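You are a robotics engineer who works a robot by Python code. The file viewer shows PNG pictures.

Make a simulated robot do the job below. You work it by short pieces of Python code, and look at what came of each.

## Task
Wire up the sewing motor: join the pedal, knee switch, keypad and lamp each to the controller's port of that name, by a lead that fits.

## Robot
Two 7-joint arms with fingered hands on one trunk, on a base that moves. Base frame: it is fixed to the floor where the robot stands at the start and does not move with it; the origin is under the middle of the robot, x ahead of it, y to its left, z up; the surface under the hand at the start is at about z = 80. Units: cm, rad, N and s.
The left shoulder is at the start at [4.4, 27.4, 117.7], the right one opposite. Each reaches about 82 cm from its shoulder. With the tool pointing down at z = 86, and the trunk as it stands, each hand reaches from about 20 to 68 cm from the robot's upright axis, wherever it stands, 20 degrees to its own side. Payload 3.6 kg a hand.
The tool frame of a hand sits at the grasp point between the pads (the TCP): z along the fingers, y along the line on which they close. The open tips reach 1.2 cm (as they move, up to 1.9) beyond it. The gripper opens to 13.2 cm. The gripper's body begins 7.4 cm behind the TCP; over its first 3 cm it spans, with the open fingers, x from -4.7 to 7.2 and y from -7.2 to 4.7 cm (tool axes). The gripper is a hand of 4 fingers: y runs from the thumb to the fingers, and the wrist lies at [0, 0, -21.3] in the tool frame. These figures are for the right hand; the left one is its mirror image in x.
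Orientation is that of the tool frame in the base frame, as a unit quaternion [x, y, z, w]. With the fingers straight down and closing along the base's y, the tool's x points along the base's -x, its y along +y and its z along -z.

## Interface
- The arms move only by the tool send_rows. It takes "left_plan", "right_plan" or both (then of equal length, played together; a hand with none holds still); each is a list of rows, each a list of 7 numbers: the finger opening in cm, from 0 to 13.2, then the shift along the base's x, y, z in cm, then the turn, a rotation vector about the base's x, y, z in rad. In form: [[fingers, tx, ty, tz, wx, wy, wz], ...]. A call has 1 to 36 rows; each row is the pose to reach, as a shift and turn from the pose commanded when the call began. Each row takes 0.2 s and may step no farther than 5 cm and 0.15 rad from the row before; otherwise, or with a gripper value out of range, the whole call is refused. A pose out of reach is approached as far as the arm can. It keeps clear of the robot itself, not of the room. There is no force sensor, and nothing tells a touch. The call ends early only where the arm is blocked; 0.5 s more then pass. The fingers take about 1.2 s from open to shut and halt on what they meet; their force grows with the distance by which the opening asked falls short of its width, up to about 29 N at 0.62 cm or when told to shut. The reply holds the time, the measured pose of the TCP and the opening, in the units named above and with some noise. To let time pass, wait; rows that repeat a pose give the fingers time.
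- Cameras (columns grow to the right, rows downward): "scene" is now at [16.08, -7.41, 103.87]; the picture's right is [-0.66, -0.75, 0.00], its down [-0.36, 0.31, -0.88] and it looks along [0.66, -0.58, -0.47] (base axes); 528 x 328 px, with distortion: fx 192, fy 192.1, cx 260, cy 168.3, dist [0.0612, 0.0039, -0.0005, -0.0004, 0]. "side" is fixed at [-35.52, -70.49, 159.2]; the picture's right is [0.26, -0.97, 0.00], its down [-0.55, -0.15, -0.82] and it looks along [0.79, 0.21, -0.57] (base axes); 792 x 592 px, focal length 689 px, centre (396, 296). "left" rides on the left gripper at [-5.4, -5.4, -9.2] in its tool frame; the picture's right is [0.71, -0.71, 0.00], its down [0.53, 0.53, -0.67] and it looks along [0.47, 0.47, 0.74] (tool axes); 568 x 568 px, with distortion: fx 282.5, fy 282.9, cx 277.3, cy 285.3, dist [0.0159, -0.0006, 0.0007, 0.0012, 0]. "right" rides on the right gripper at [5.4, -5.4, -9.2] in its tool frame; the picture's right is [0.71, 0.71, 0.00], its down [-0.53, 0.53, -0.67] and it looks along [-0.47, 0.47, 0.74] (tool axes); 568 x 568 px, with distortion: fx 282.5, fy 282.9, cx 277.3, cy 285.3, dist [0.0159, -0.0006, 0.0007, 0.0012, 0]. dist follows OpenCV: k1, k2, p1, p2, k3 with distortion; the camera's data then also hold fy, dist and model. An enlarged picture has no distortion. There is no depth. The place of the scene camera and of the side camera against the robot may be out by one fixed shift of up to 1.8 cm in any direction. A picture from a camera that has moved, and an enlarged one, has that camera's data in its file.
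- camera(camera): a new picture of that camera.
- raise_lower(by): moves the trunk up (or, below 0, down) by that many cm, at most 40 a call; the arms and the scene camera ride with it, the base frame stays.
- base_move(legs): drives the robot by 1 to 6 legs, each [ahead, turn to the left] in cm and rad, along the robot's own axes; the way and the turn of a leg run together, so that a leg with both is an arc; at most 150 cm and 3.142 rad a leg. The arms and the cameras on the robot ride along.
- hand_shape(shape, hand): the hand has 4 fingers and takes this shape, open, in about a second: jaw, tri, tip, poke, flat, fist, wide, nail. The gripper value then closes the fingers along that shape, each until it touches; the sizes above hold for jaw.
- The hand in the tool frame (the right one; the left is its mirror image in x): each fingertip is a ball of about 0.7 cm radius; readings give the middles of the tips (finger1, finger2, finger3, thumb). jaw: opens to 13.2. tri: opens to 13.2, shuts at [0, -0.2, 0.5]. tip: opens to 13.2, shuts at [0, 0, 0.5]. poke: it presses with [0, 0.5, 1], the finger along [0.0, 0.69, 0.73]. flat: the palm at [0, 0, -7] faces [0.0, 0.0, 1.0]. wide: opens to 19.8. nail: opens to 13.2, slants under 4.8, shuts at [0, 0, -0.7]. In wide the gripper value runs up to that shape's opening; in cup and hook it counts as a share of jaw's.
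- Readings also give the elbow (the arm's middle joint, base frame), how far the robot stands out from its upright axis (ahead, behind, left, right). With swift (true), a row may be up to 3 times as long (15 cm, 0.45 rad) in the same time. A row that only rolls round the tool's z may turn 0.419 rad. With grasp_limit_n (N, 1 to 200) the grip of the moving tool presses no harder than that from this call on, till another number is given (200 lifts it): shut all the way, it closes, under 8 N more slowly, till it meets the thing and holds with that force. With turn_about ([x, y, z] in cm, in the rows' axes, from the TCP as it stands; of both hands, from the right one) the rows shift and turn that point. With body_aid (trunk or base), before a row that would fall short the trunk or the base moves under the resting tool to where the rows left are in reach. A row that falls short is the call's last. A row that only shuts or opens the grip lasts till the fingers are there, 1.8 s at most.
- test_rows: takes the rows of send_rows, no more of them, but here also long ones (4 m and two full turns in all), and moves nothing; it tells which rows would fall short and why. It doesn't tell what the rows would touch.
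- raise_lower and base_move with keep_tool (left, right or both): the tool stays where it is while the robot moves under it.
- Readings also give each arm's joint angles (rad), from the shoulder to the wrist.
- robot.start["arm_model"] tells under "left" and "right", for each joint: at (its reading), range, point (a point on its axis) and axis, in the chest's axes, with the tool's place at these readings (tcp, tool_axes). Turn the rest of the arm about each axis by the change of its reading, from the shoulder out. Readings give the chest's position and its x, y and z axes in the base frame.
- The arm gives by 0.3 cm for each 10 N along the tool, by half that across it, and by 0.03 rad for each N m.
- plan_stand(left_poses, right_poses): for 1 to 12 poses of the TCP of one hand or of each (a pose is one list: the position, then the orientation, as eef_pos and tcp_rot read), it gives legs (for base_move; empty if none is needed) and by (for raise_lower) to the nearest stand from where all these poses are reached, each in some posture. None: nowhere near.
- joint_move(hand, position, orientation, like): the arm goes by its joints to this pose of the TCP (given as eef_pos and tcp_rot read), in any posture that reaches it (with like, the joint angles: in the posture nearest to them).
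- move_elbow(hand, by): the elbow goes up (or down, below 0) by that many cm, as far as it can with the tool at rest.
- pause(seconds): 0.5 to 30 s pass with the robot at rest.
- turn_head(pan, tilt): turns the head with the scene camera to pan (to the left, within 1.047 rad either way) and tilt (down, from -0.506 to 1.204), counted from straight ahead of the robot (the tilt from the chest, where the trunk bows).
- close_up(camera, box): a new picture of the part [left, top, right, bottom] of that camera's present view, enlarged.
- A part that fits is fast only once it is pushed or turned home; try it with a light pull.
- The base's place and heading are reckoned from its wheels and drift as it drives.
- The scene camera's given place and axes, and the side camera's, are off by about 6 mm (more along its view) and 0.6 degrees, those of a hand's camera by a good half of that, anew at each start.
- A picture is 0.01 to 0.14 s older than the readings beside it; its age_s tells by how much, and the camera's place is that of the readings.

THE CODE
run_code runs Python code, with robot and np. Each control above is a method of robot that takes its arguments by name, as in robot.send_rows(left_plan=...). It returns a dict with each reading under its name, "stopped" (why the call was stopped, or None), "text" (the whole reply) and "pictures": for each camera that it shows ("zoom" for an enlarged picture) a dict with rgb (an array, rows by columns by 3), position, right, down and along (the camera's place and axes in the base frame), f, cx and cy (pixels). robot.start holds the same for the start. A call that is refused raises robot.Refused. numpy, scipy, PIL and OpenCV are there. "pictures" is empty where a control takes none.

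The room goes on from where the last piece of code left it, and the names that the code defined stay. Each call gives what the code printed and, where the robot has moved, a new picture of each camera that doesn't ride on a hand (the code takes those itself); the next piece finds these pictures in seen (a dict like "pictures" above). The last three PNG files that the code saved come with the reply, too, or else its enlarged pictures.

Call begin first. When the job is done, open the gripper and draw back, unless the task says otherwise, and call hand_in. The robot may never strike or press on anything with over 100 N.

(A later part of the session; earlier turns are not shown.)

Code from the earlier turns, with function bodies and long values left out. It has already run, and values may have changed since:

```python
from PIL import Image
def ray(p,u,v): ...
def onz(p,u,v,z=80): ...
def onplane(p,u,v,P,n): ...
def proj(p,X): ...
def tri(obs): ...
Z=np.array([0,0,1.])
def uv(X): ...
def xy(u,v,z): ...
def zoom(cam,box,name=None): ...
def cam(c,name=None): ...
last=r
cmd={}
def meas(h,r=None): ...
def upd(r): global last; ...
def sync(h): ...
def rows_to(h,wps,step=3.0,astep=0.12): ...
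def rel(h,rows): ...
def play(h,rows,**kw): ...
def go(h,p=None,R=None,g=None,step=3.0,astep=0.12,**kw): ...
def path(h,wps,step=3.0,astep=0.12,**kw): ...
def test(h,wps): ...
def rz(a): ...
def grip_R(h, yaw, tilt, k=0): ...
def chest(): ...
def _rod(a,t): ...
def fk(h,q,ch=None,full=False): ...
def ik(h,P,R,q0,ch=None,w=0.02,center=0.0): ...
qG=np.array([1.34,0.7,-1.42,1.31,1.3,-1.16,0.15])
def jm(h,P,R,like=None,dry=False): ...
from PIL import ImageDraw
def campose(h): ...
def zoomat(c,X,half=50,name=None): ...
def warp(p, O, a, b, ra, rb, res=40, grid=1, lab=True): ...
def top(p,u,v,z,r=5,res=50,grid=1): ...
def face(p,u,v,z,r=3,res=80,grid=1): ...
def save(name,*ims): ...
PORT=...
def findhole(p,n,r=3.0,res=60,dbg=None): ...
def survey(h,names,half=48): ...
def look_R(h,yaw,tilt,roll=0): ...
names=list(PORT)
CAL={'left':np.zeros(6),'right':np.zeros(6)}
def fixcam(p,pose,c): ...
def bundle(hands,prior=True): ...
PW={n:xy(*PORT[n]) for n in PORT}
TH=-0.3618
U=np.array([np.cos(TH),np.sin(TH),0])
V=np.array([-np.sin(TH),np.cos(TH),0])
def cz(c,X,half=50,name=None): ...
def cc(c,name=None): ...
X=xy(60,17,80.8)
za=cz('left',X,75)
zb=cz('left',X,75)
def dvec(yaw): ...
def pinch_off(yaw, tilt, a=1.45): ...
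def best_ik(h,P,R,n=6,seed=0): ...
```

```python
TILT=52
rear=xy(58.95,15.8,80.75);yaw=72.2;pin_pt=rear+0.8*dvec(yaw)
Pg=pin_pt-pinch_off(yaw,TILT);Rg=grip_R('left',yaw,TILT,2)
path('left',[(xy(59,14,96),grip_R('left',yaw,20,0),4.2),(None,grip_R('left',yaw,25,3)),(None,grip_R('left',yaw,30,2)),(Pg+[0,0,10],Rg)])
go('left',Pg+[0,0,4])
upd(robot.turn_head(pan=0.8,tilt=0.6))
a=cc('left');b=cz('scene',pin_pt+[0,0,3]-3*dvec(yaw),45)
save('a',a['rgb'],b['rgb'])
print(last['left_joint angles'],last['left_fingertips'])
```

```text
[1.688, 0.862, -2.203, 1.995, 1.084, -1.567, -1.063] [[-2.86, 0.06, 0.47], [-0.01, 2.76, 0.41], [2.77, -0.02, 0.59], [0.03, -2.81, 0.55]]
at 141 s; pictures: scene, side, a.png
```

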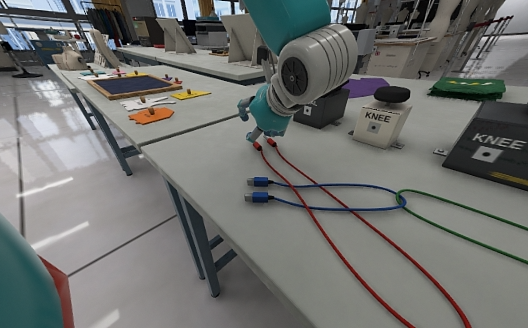

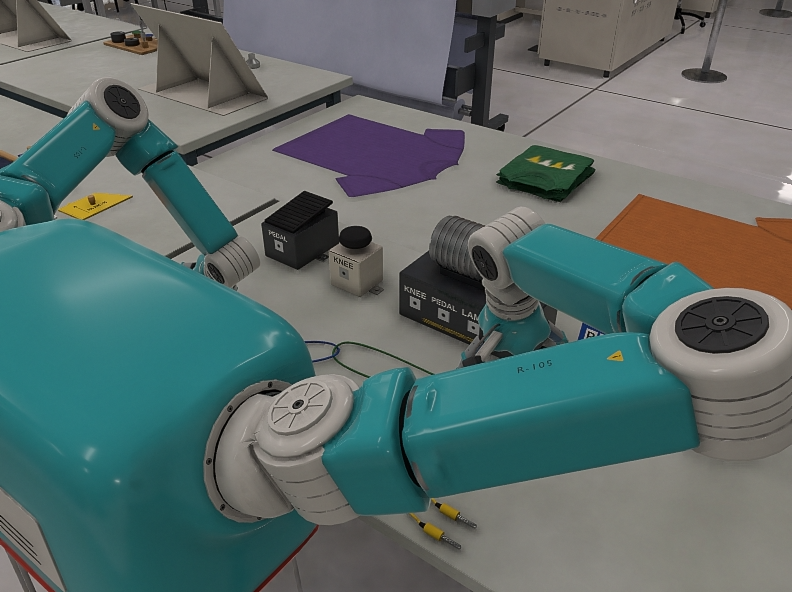

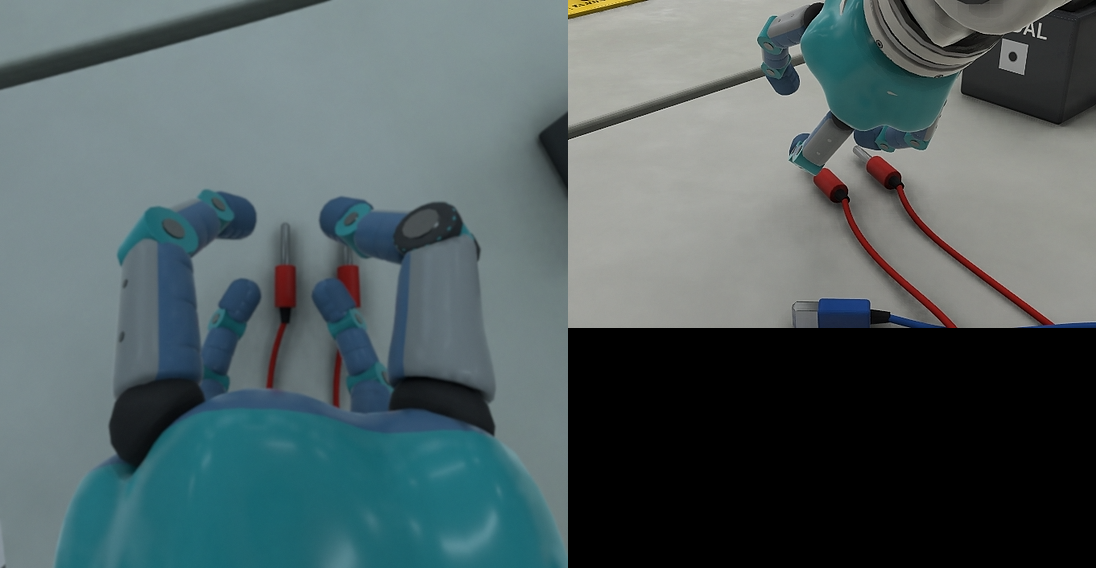

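```python
def tips_w(h):
    P,R=meas(h);return np.array([uv(P+R.apply(t)) for t in last[h+'_fingertips']])
def st(h,tag=''):
    P,R=meas(h);print(tag,'err',uv(P-cmd[h][0]),'rot',np.degrees((R*cmd[h][1].inv()).as_rotvec()),'gap',last[h+'_finger_gap'],'tips',np.array(last[h+'_fingertips']).tolist())
go('left',Pg+[0,0,1.5],g=3.7,step=1.5);st('left')
for dz in (0.9,0.6,0.35):
    go('left',Pg+[0,0,dz]);st('left',dz)
print(tips_w('left'))
a=cz('left',pin_pt,90);b=cz('scene',pin_pt+[0,0,1]-2*dvec(yaw),28)
save('a',a['rgb'],b['rgb'])
```

```text
err [-0.19  0.01  0.08] rot [-0.12 -0.19  0.  ] gap 3.84 tips [[-2.33, -0.01, 0.52], [0.0, 2.3, 0.44], [2.35, 0.1, 0.47], [0.06, -2.36, 0.49]]
0.9 err [-0.12  0.05  0.13] rot [-0.12 -0.19  0.  ] gap 3.79 tips [[-2.49, -0.01, 0.51], [-0.09, 2.57, 0.51], [2.49, -0.03, 0.51], [0.09, -2.55, 0.44]]
0.6 err [-0.12  0.05  0.1 ] rot [-0.12 -0.19  0.  ] gap 3.79 tips [[-2.49, -0.01, 0.51], [-0.09, 2.57, 0.51], [2.49, -0.03, 0.51], [0.09, -2.55, 0.44]]
0.35 err [-0.09  0.05 -0.03] rot [-0.12 -0.19  0.  ] gap 3.79 tips [[-2.49, -0.01, 0.51], [-0.09, 2.57, 0.51], [2.49, -0.03, 0.51], [0.09, -2.55, 0.44]]
[[58.04 19.05 83.59]
 [57.27 17.02 80.82]
 [60.76 15.91 80.84]
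 [61.46 17.87 83.63]]
at 143 s; pictures: scene, side, a.png
```

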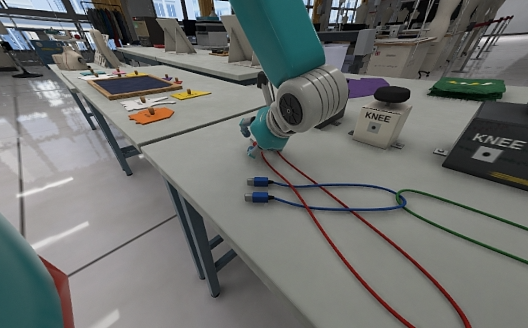

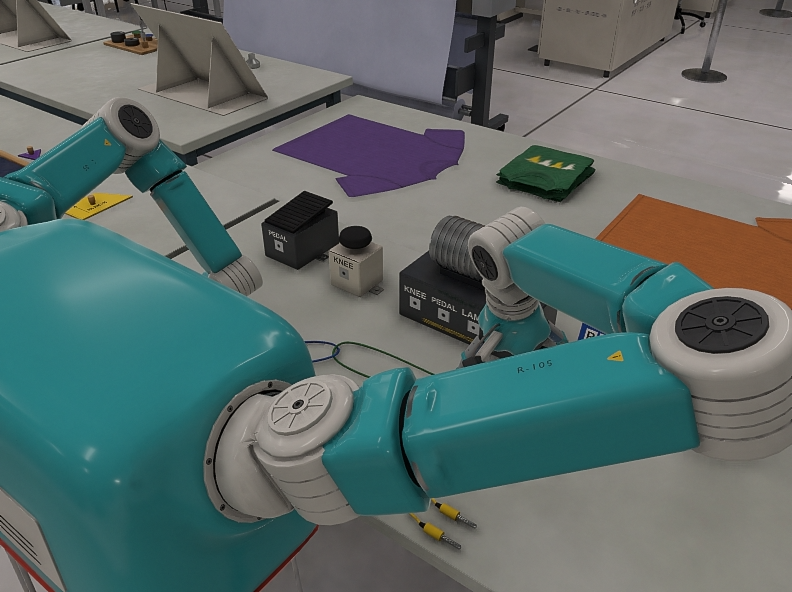

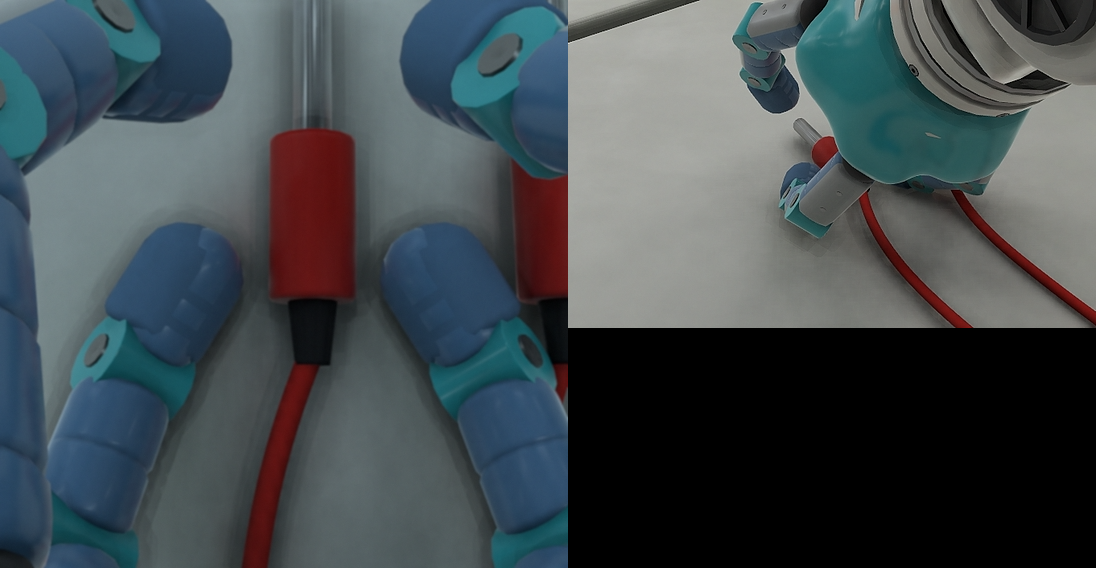

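```python
Pg=Pg+0.25*dvec(yaw)
go('left',Pg+[0,0,0.33],g=3.1);st('left')
go('left',Pg+[0,0,0.12]);st('left');print(tips_w('left'))
r=play('left',[(cmd['left'][0],Rg,1.9)]*3,grasp_limit_n=20);st('left');print(tips_w('left'))
a=cz('left',pin_pt,90)
go('left',Pg+[0,0,3],step=0.8);st('left');print(tips_w('left'))
c=cz('left',pin_pt+[0,0,3],90);b=cz('scene',pin_pt+[0,0,3]-1*dvec(yaw),28)
save('a',a['rgb'],c['rgb']);save('b',b['rgb'])
```

```text
err [-0.14  0.09  0.13] rot [-0.12 -0.19  0.  ] gap 3.07 tips [[-1.55, -0.01, 0.15], [-0.04, 1.53, 0.15], [1.62, -0.06, 0.2], [-0.04, -1.84, 0.35]]
 err [-0.12  0.   -0.  ] rot [-0.12 -0.19  0.  ] gap 3.04 tips [[-2.2, 0.03, 0.61], [-0.05, 2.14, 0.51], [2.16, -0.04, 0.52], [0.01, -2.21, 0.44]]
[[58.23 19.12 83.15]
 [57.68 17.27 80.84]
 [60.63 16.31 80.82]
 [61.19 18.04 83.28]]
 err [-0.12  0.    0.01] rot [-0.12 -0.19  0.  ] gap 1.84 tips [[-1.42, -0.01, 0.42], [0.03, 1.7, 0.64], [1.69, 0.02, 0.59], [0.03, -1.5, 0.52]]
[[58.64 18.49 82.86]
 [58.11 17.4  80.97]
 [60.35 16.65 81.02]
 [60.65 17.95 82.83]]
 err [-0.17 -0.14 -0.05] rot [-0.08  0.01 -0.09] gap 1.98 tips [[-1.58, 0.05, 0.53], [-0.02, 1.58, 0.45], [1.58, -0.01, 0.46], [-0.03, -1.59, 0.48]]
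[[58.49 18.52 85.67]
 [58.08 17.17 84.  ]
 [60.22 16.48 83.99]
 [60.63 17.82 85.76]]
at 147 s; pictures: scene, side, a.png, b.png
```

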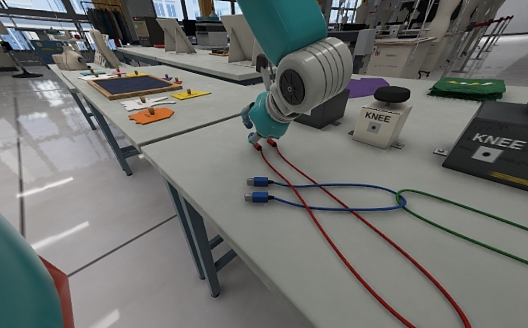

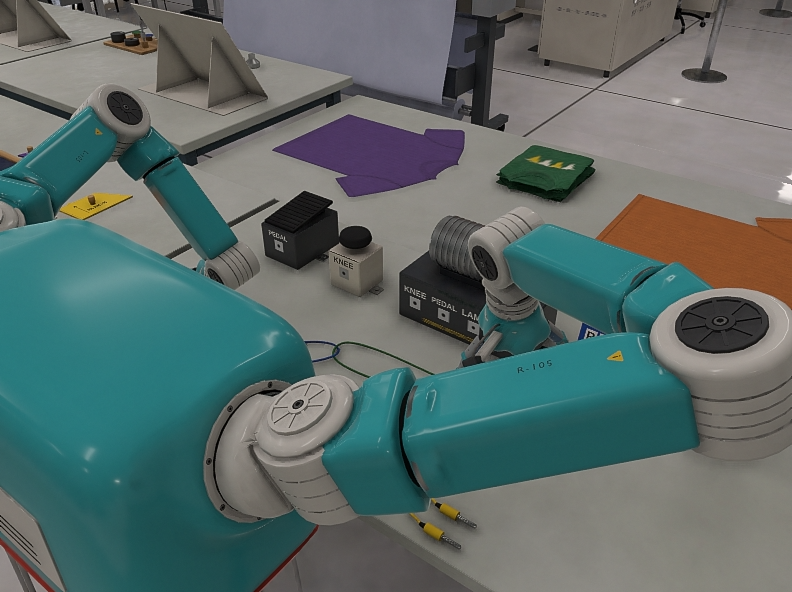

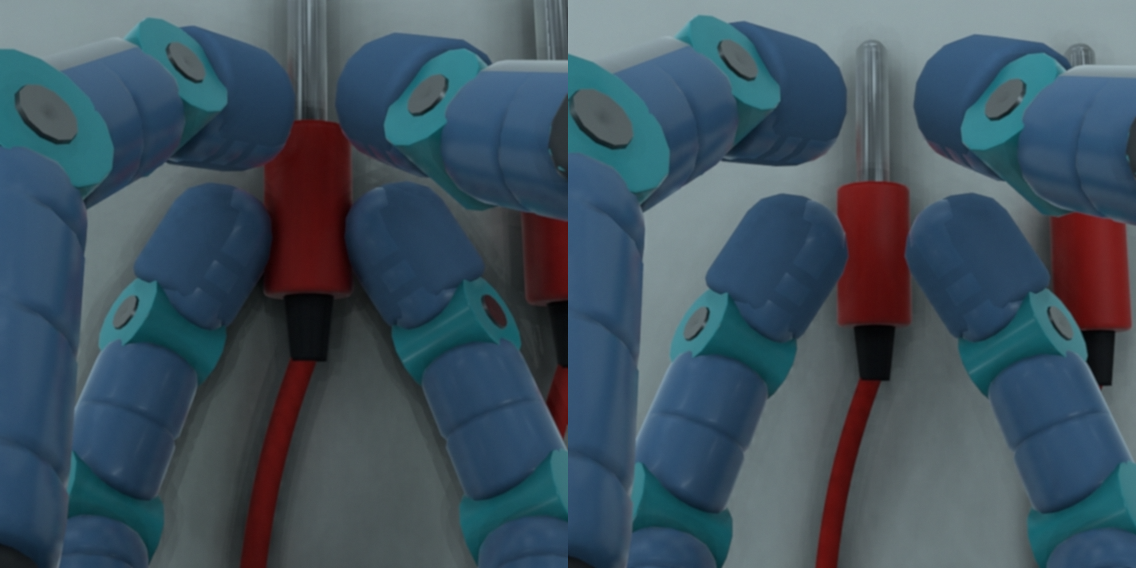

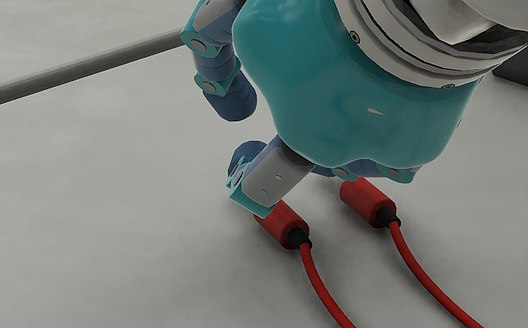

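```python
def hold(h,g,n=2,**kw): return play(h,[(cmd[h][0],cmd[h][1],g)]*n,**kw)
hold('left',3.5)
Pg=Pg+0.12*U
go('left',Pg+[0,0,0.3],step=1.0);st('left')
hold('left',2.5);go('left',Pg+[0,0,-0.08]);st('left');print(tips_w('left'))
hold('left',0,3,grasp_limit_n=15);st('left');print(tips_w('left'))
a=cz('left',pin_pt,90)
go('left',Pg+[0,0,3],step=0.8);st('left');print(tips_w('left'))
c=cz('left',pin_pt+[0,0,3],90);b=cz('scene',pin_pt+[0,0,3]-1*dvec(yaw),28)
save('a',a['rgb'],c['rgb']);save('b',b['rgb'])
```

```text
err [-0.13  0.07 -0.01] rot [-0.15 -0.16 -0.27] gap 3.59 tips [[-2.46, 0.05, 0.5], [0.02, 2.41, 0.52], [2.41, 0.01, 0.56], [0.02, -2.4, 0.53]]
 err [-0.22  0.02  0.01] rot [-0.14 -0.21 -0.19] gap 2.45 tips [[-1.85, 0.04, 0.53], [0.07, 1.91, 0.54], [1.89, -0.07, 0.51], [0.0, -1.87, 0.49]]
[[58.43 18.86 82.81]
 [57.96 17.28 80.69]
 [60.53 16.5  80.81]
 [60.95 18.03 82.88]]
 err [-0.22  0.03 -0.01] rot [-0.14 -0.21 -0.19] gap 0.85 tips [[-0.63, 0.03, 0.5], [0.0, 1.44, 0.34], [1.46, 0.02, 0.37], [0.0, -0.36, 0.46]]
[[59.08 18.08 82.13]
 [58.25 17.28 81.09]
 [60.19 16.66 81.06]
 [59.73 17.72 82.03]]
 err [-0.09 -0.    0.07] rot [-0.15 -0.07 -0.14] gap 0.85 tips [[-0.63, 0.03, 0.5], [0.0, 1.64, 0.42], [1.46, 0.02, 0.37], [0.0, -0.36, 0.46]]
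[[59.21 18.04 85.29]
 [58.24 17.26 84.1 ]
 [60.32 16.62 84.22]
 [59.86 17.69 85.19]]
at 154 s; pictures: scene, side, a.png, b.png
```

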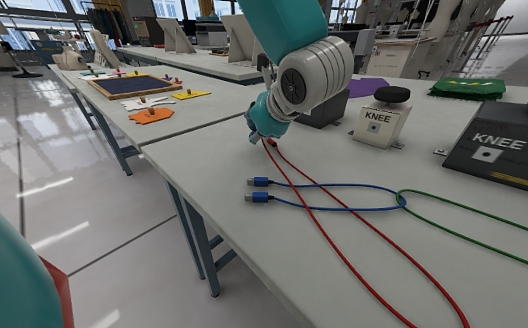

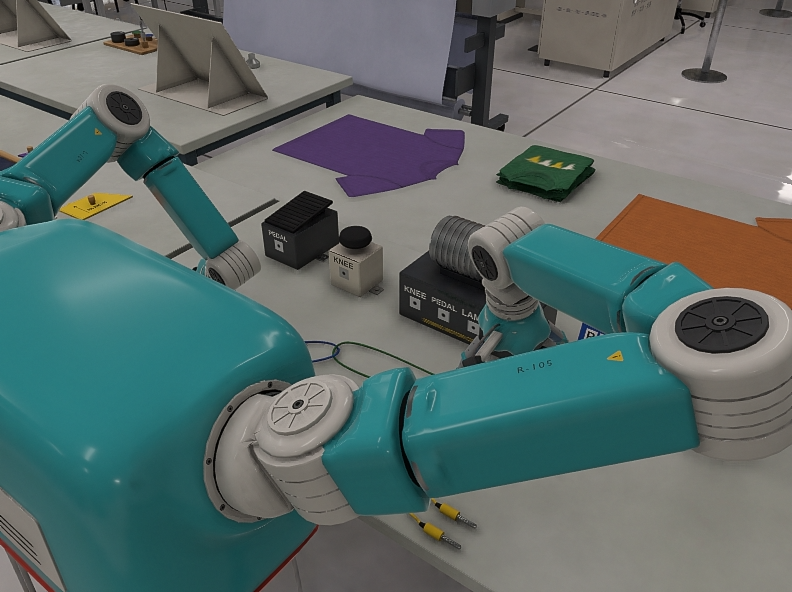

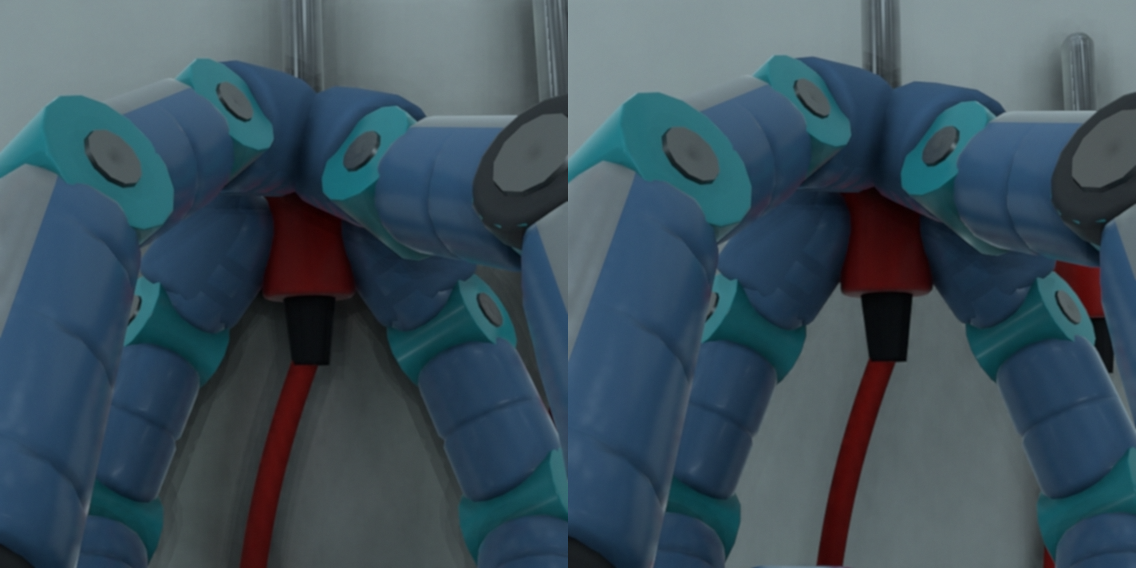

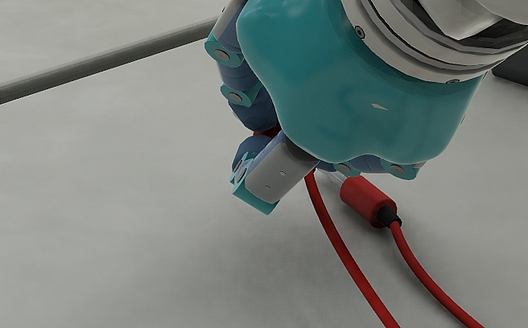

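```python
upd(robot.turn_head(pan=0.1,tilt=0.6))
Robs=grip_R('right',85,28,0)
print(ik('right',xy(69,-42,91),Robs,np.array(last['right_joint angles'])))
go('right',xy(62,-56,100),grip_R('right',80,20,0))
go('left',xy(58,11,96),step=2)
go('left',xy(58,-2,102),grip_R('left',45,TILT,2),step=2)
a=cc('left','a');st('left')
```

```text
(array([ 1.37,  1.02, -1.43,  1.5 ,  2.  , -1.  , -1.68]), np.float64(0.001110171390719885), np.float64(0.8584769652891628))
 err [0.05 0.03 0.04] rot [-0.31 -0.16  0.17] gap 0.85 tips [[-0.63, 0.03, 0.5], [0.0, 1.53, 0.38], [1.46, 0.02, 0.37], [0.0, -0.36, 0.46]]
at 163 s; pictures: scene, side, a.png
```

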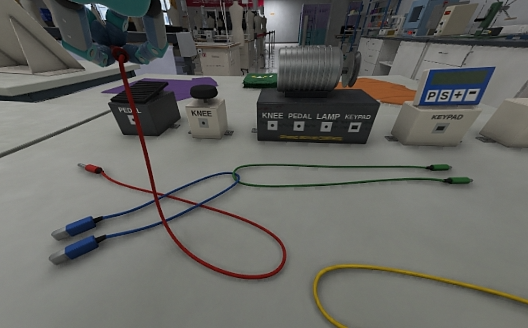

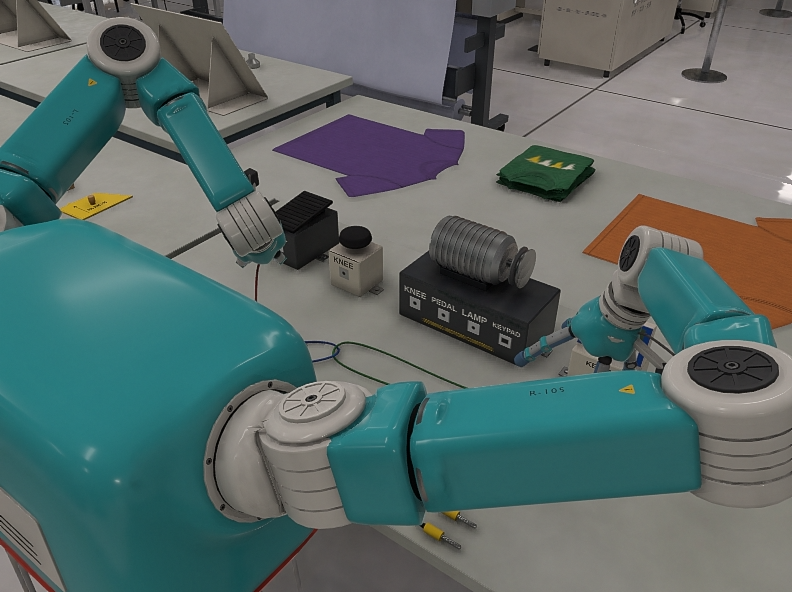

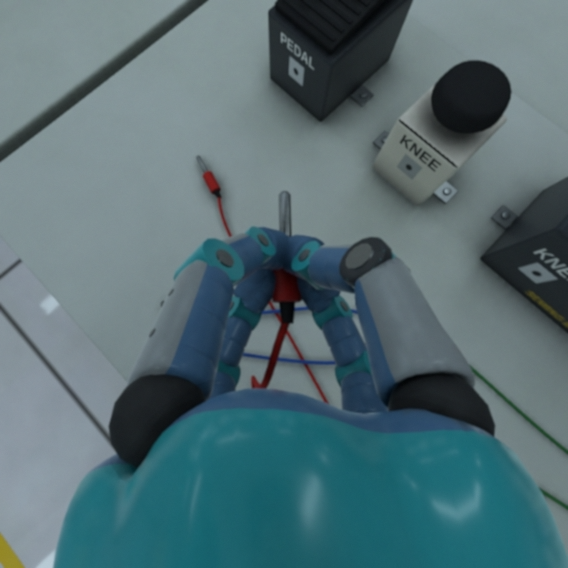

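```python
go('left',xy(60,-14,114),grip_R('left',20,TILT,2),step=2)
go('left',xy(66,-24,114),grip_R('left',5,TILT,2),step=2)
a=cc('left','a');st('left');print(last['left_joint angles'])
```

```text
err [-0.14 -0.11  0.21] rot [ 0.14  0.32 -0.03] gap 0.85 tips [[-0.63, 0.03, 0.5], [0.0, 1.53, 0.38], [1.46, 0.02, 0.37], [0.0, -0.36, 0.46]]
[2.203, 0.473, -1.609, 1.738, 1.26, -1.424, -2.051]
at 167 s; pictures: scene, side, a.png
```

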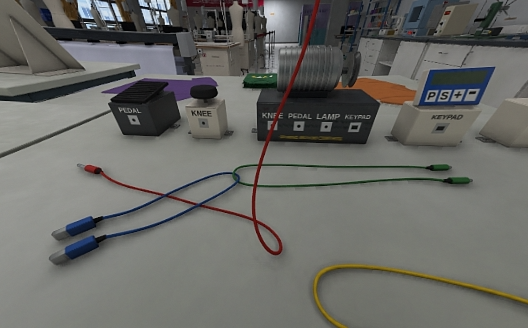

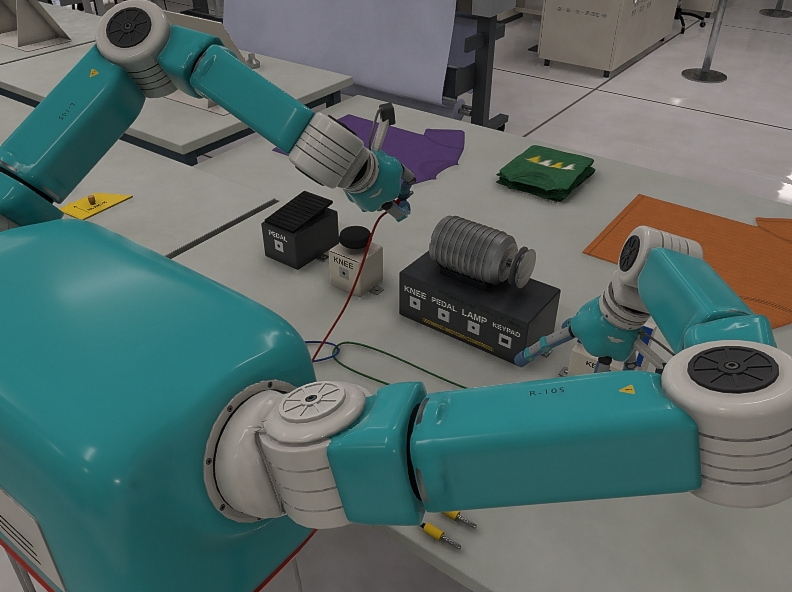

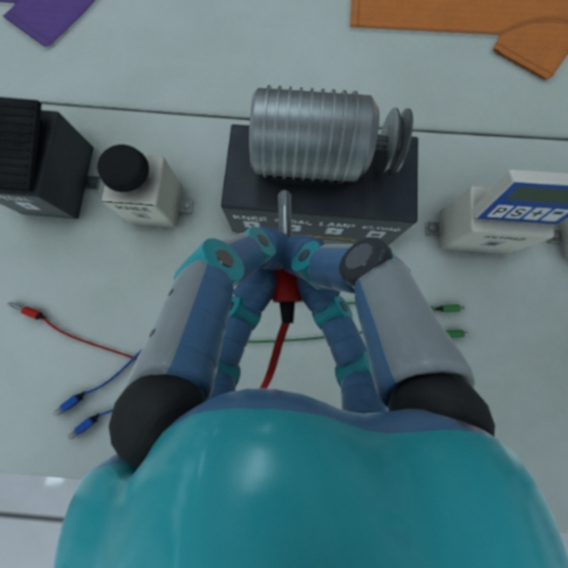

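```python
go('left',xy(63,-33,119),grip_R('left',0,TILT,2),step=2)
s1=cam('scene')
go('left',xy(62,-33,104),step=2)
s2=cam('scene')
save('a',s1['rgb'],s2['rgb']);st('left');print(last['left_joint angles'])
```

```text
err [ 0.07 -0.04 -0.06] rot [-0.14  0.29  0.14] gap 0.87 tips [[-0.68, 0.04, 0.57], [0.0, 1.49, 0.45], [1.46, 0.02, 0.37], [0.08, -0.36, 0.52]]
[2.04, 0.143, -1.592, 1.627, 1.061, -1.477, -1.909]
at 170 s; pictures: scene, side, a.png
```

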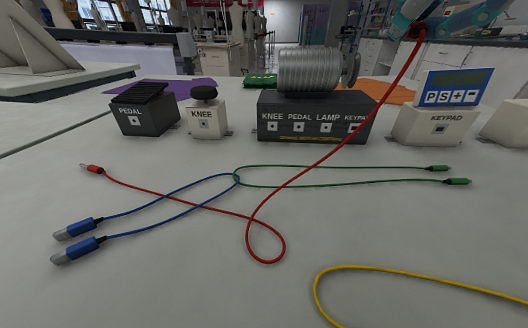

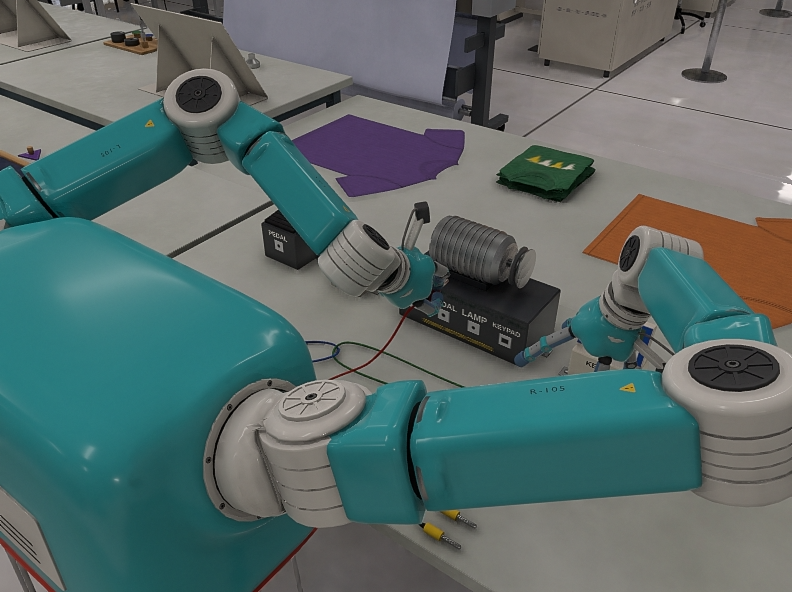

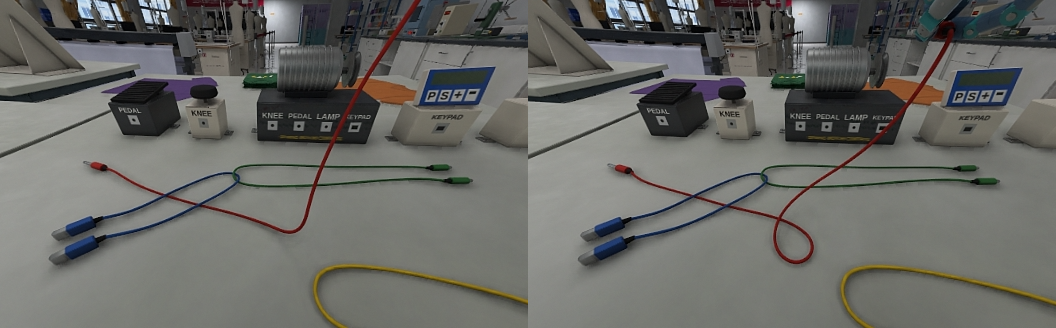

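```python
Rins=grip_R('left',0,TILT,2)
Pgrasp=Pg+[0,0,-0.08]-0.2*U
tip_t=Rg.inv().apply(rear-[0,0,0.05]+5.55*dvec(yaw)-Pgrasp);dir_t=Rg.inv().apply(dvec(yaw));print(tip_t,dir_t)
def tcp_for(tipw,R): return tipw-R.apply(tip_t)
go('left',tcp_for(PW['PEDAL']-8*U+6*Z,Rins),Rins,step=2)
go('left',tcp_for(PW['PEDAL']-3*U,Rins),Rins,step=1.5)
go('right',xy(68,-43,91),Robs,step=2.5)
upd(robot.pause(seconds=0.5))
P,R=meas('left');tipw=P+R.apply(tip_t);print(uv(tipw))
a=cz('left',tipw,65);b=cz('right',tipw-1*U,60)
def mark(p,pts,col=(255,255,0)):
    im=Image.fromarray(p['rgb']);d=ImageDraw.Draw(im)
    for X in pts:
        u,v=proj(p,X);d.line([(u-7,v),(u+7,v)],fill=col);d.line([(u,v-7),(u,v+7)],fill=col)
    return np.array(im)
pts=[tipw,tipw-2.95*R.apply(dir_t),tipw-5.55*R.apply(dir_t),PW['PEDAL']]
save('a',mark(a,pts),mark(b,pts))
c=cc('right','b')
```

```text
[-0.91 -1.01  4.05] [-0.44 -0.44  0.79]
[ 76.36 -24.52  84.65]
at 177 s; pictures: scene, side, a.png, b.png
```

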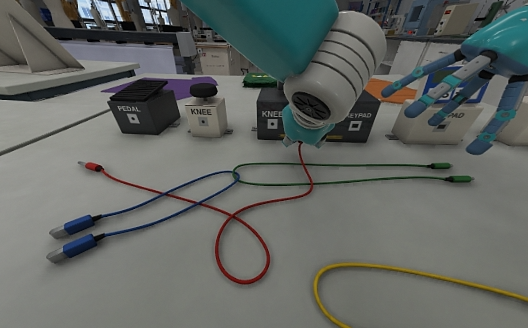

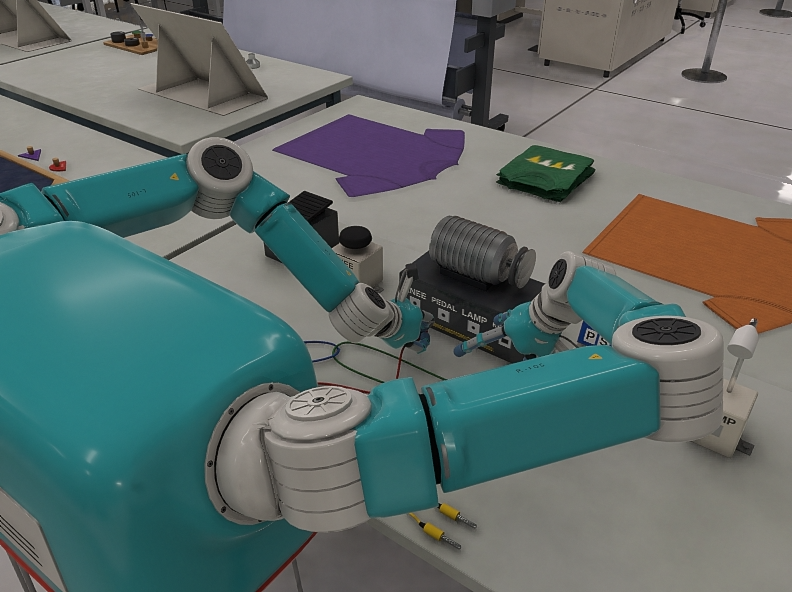

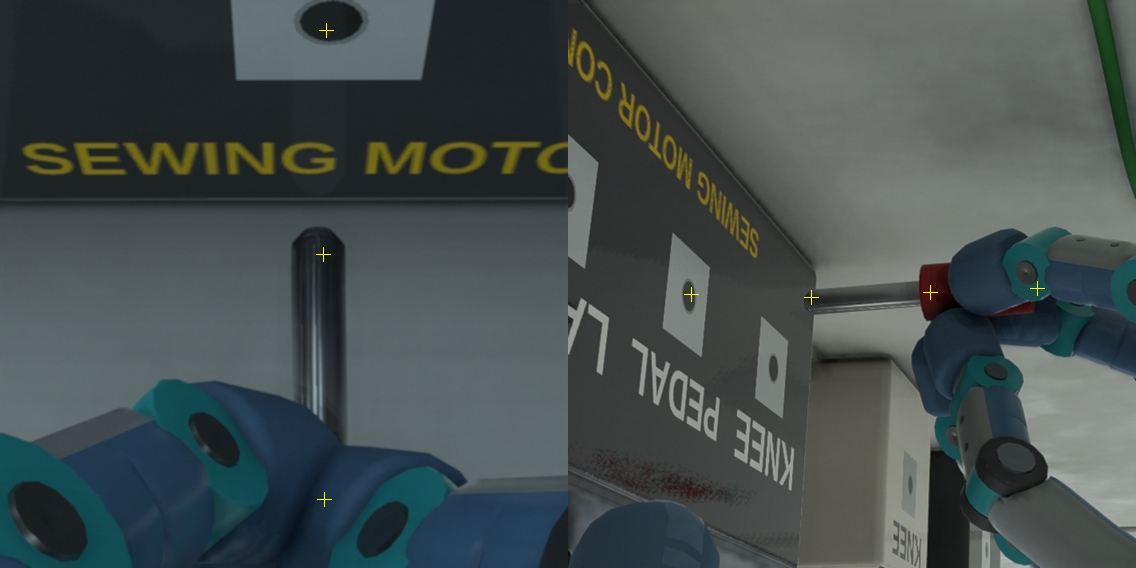

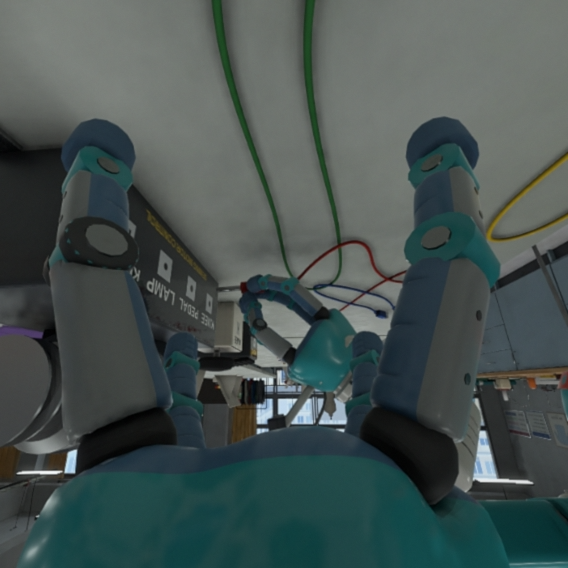

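```python
T,e1=tri([(a,318,233),(b,236,301)]);Hh,e2=tri([(a,331,21),(b,121,295)]);print(uv(T),e1,uv(Hh),e2,uv(tipw))
B,e3=tri([(a,320,425),(b,350,293)]);print(uv(onplane(b,350,293,T,V)))
d=Hh-T-0.5*U;print(uv(d))
go('left',cmd['left'][0]+d,step=1.0);upd(robot.pause(seconds=0.5))
a=cz('left',Hh-0.8*U,48);b=cz('right',Hh-0.8*U,48)
save('a',a['rgb'],b['rgb']);st('left')
```

```text
[ 76.57 -24.45  84.72] [0.01 0.01] [ 79.44 -24.62  84.51] [0.03 0.03] [ 76.36 -24.52  84.65]
[ 73.73 -24.45  84.64]
[ 2.37 -0.17 -0.21]
 err [-0.01  0.02  0.05] rot [-0.09  0.4  -0.01] gap 0.81 tips [[-0.68, 0.04, 0.57], [0.0, 1.49, 0.45], [1.46, 0.02, 0.37], [0.01, -0.25, 0.14]]
at 178 s; pictures: scene, side, a.png
```

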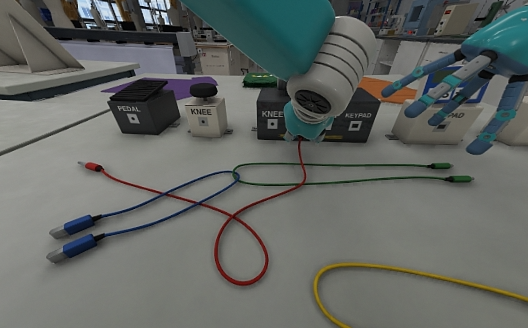

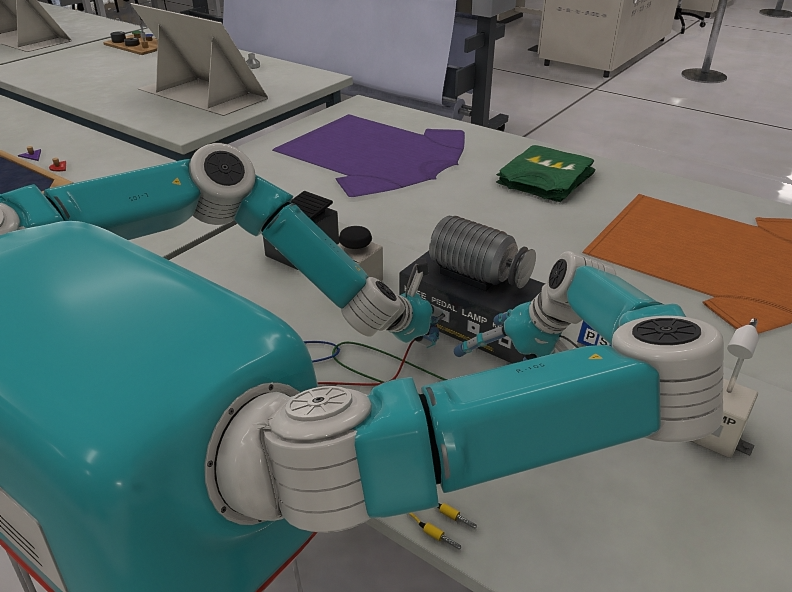

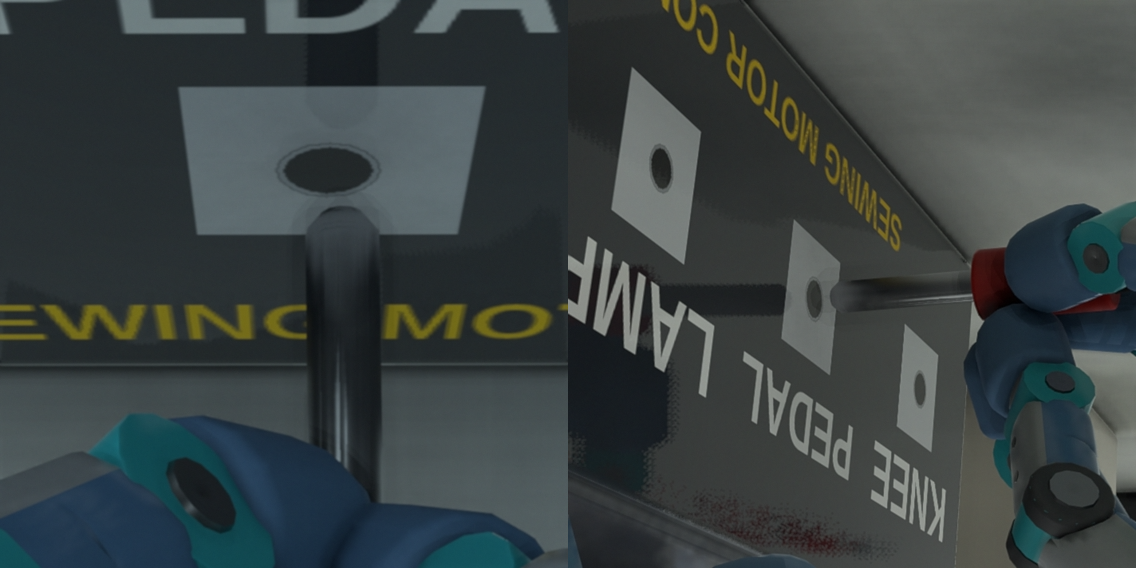

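```python
T,e1=tri([(a,342,213),(b,266,295)]);Hh,e2=tri([(a,328,169),(b,246,299)]);print(uv(T),e1,uv(Hh),e2)
d=Hh-T;d-=U*(d@U);print(uv(d))
go('left',cmd['left'][0]+d+0.2*U);upd(robot.pause(seconds=0.5));st('left')
a0=cz('left',Hh-0.8*U,48)
go('left',cmd['left'][0]+1.3*U,step=0.25);st('left')
a=cz('left',Hh-0.8*U,48);b=cz('right',Hh-0.8*U,48)
save('a',a0['rgb'],a['rgb'],b['rgb'])
```

```text
[ 78.98 -24.76  84.51] [0.02 0.02] [ 79.4  -24.64  84.53] [0. 0.]
[-0.    0.11  0.01]
 err [ 0.08  0.04 -0.  ] rot [-0.09  0.4  -0.01] gap 0.81 tips [[-0.68, 0.04, 0.57], [0.0, 1.49, 0.45], [1.46, 0.02, 0.37], [0.01, -0.25, 0.14]]
 err [-0.08  0.01  0.03] rot [-0.09  0.4  -0.01] gap 0.81 tips [[-0.68, 0.04, 0.57], [0.0, 1.49, 0.45], [1.46, 0.02, 0.37], [0.03, -0.11, 0.18]]
at 181 s; pictures: scene, side, a.png
```

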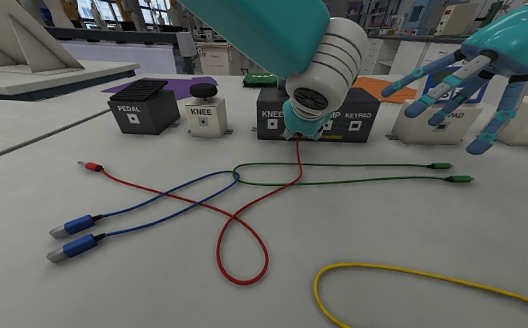

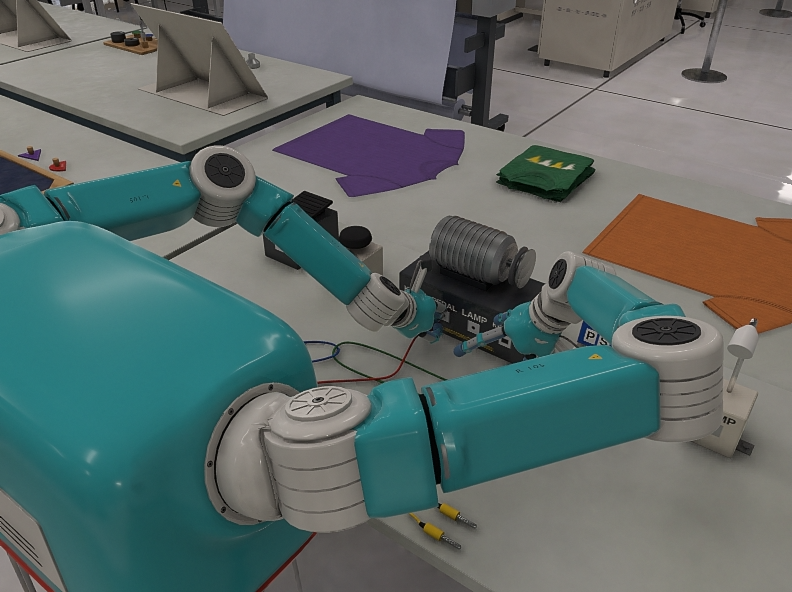

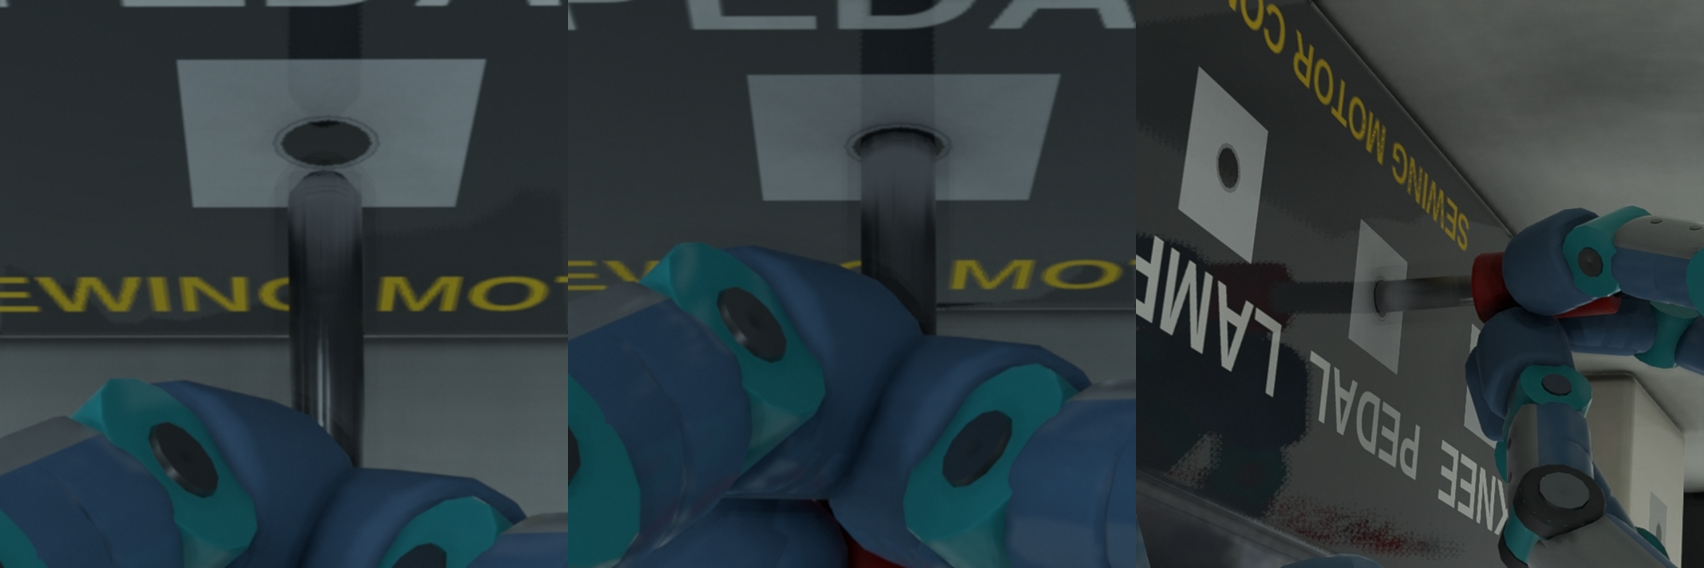

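```python
ims=[]
for s in (1.2,0.5,0.3):
    go('left',cmd['left'][0]+s*U,step=0.25);st('left',s)
    b=cz('right',Hh-1.2*U,48);ims.append(b['rgb'][140:440,100:520])
a=cz('left',Hh-2*U,80)
save('a',*ims);save('b',a['rgb'])
```

```text
1.2 err [-0.45 -0.    0.09] rot [-0.05  0.55  0.1 ] gap 0.82 tips [[-0.68, 0.04, 0.57], [0.07, 1.37, 0.43], [1.46, 0.02, 0.37], [0.03, -0.11, 0.18]]
0.5 err [-0.61 -0.01  0.22] rot [-0.03  0.77 -0.08] gap 0.83 tips [[-0.68, 0.04, 0.57], [-0.05, 1.45, 0.44], [1.38, 0.03, 0.35], [0.03, -0.11, 0.18]]
0.3 err [-0.72 -0.09  0.13] rot [0.3  0.88 0.03] gap 0.85 tips [[-0.68, 0.04, 0.57], [-0.05, 1.45, 0.44], [1.42, 0.05, 0.37], [0.03, -0.11, 0.18]]
at 184 s; pictures: scene, side, a.png, b.png
```

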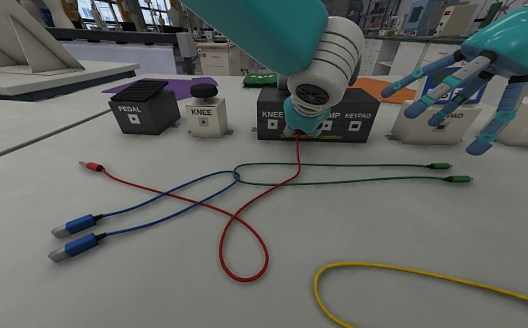

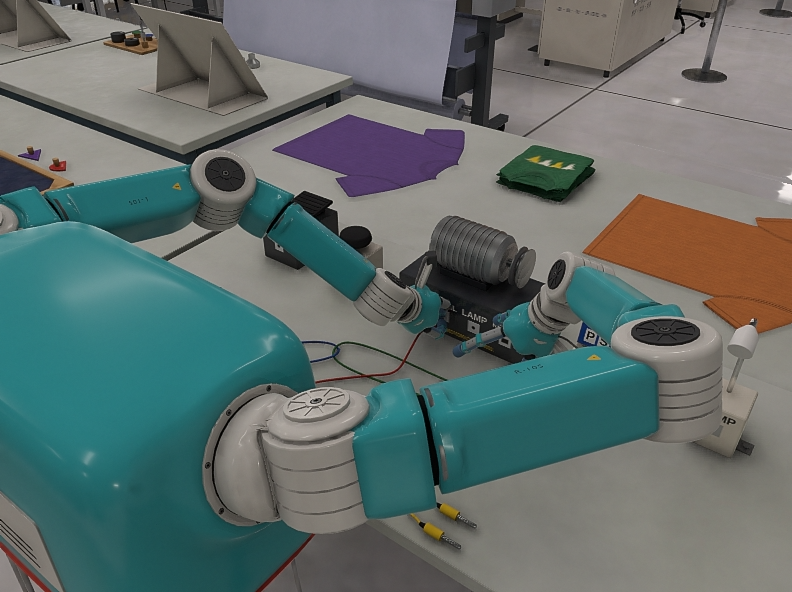

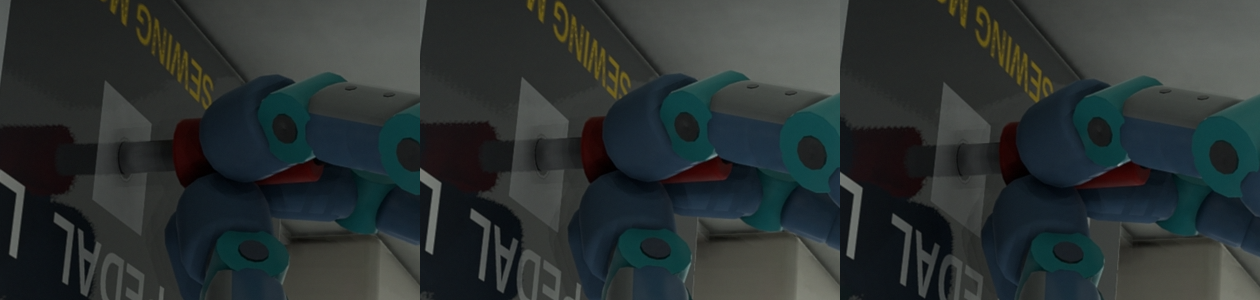

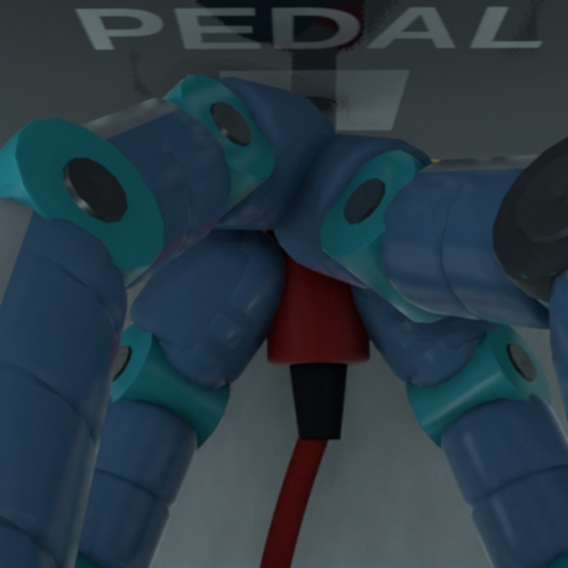

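```python
go('left',cmd['left'][0]-0.7*U,step=0.35);upd(robot.pause(seconds=0.5));st('left')
b0=cz('right',Hh-1.2*U,48)
hold('left',3.6,3);st('left')
b=cz('right',Hh-1.2*U,48);a=cz('left',Hh-2*U,70)
save('a',b0['rgb'],b['rgb'],a['rgb'])
```

```text
err [-0.21 -0.11  0.09] rot [-0.13  0.43  0.09] gap 0.84 tips [[-0.68, 0.04, 0.57], [-0.05, 1.45, 0.44], [1.44, 0.05, 0.33], [0.03, -0.11, 0.18]]
 err [-0.04 -0.07  0.08] rot [-0.14  0.29  0.14] gap 3.39 tips [[-1.8, -0.03, 0.33], [-0.03, 2.03, 0.3], [2.01, -0.04, 0.36], [0.06, -2.01, 0.43]]
at 187 s; pictures: scene, side, a.png
```

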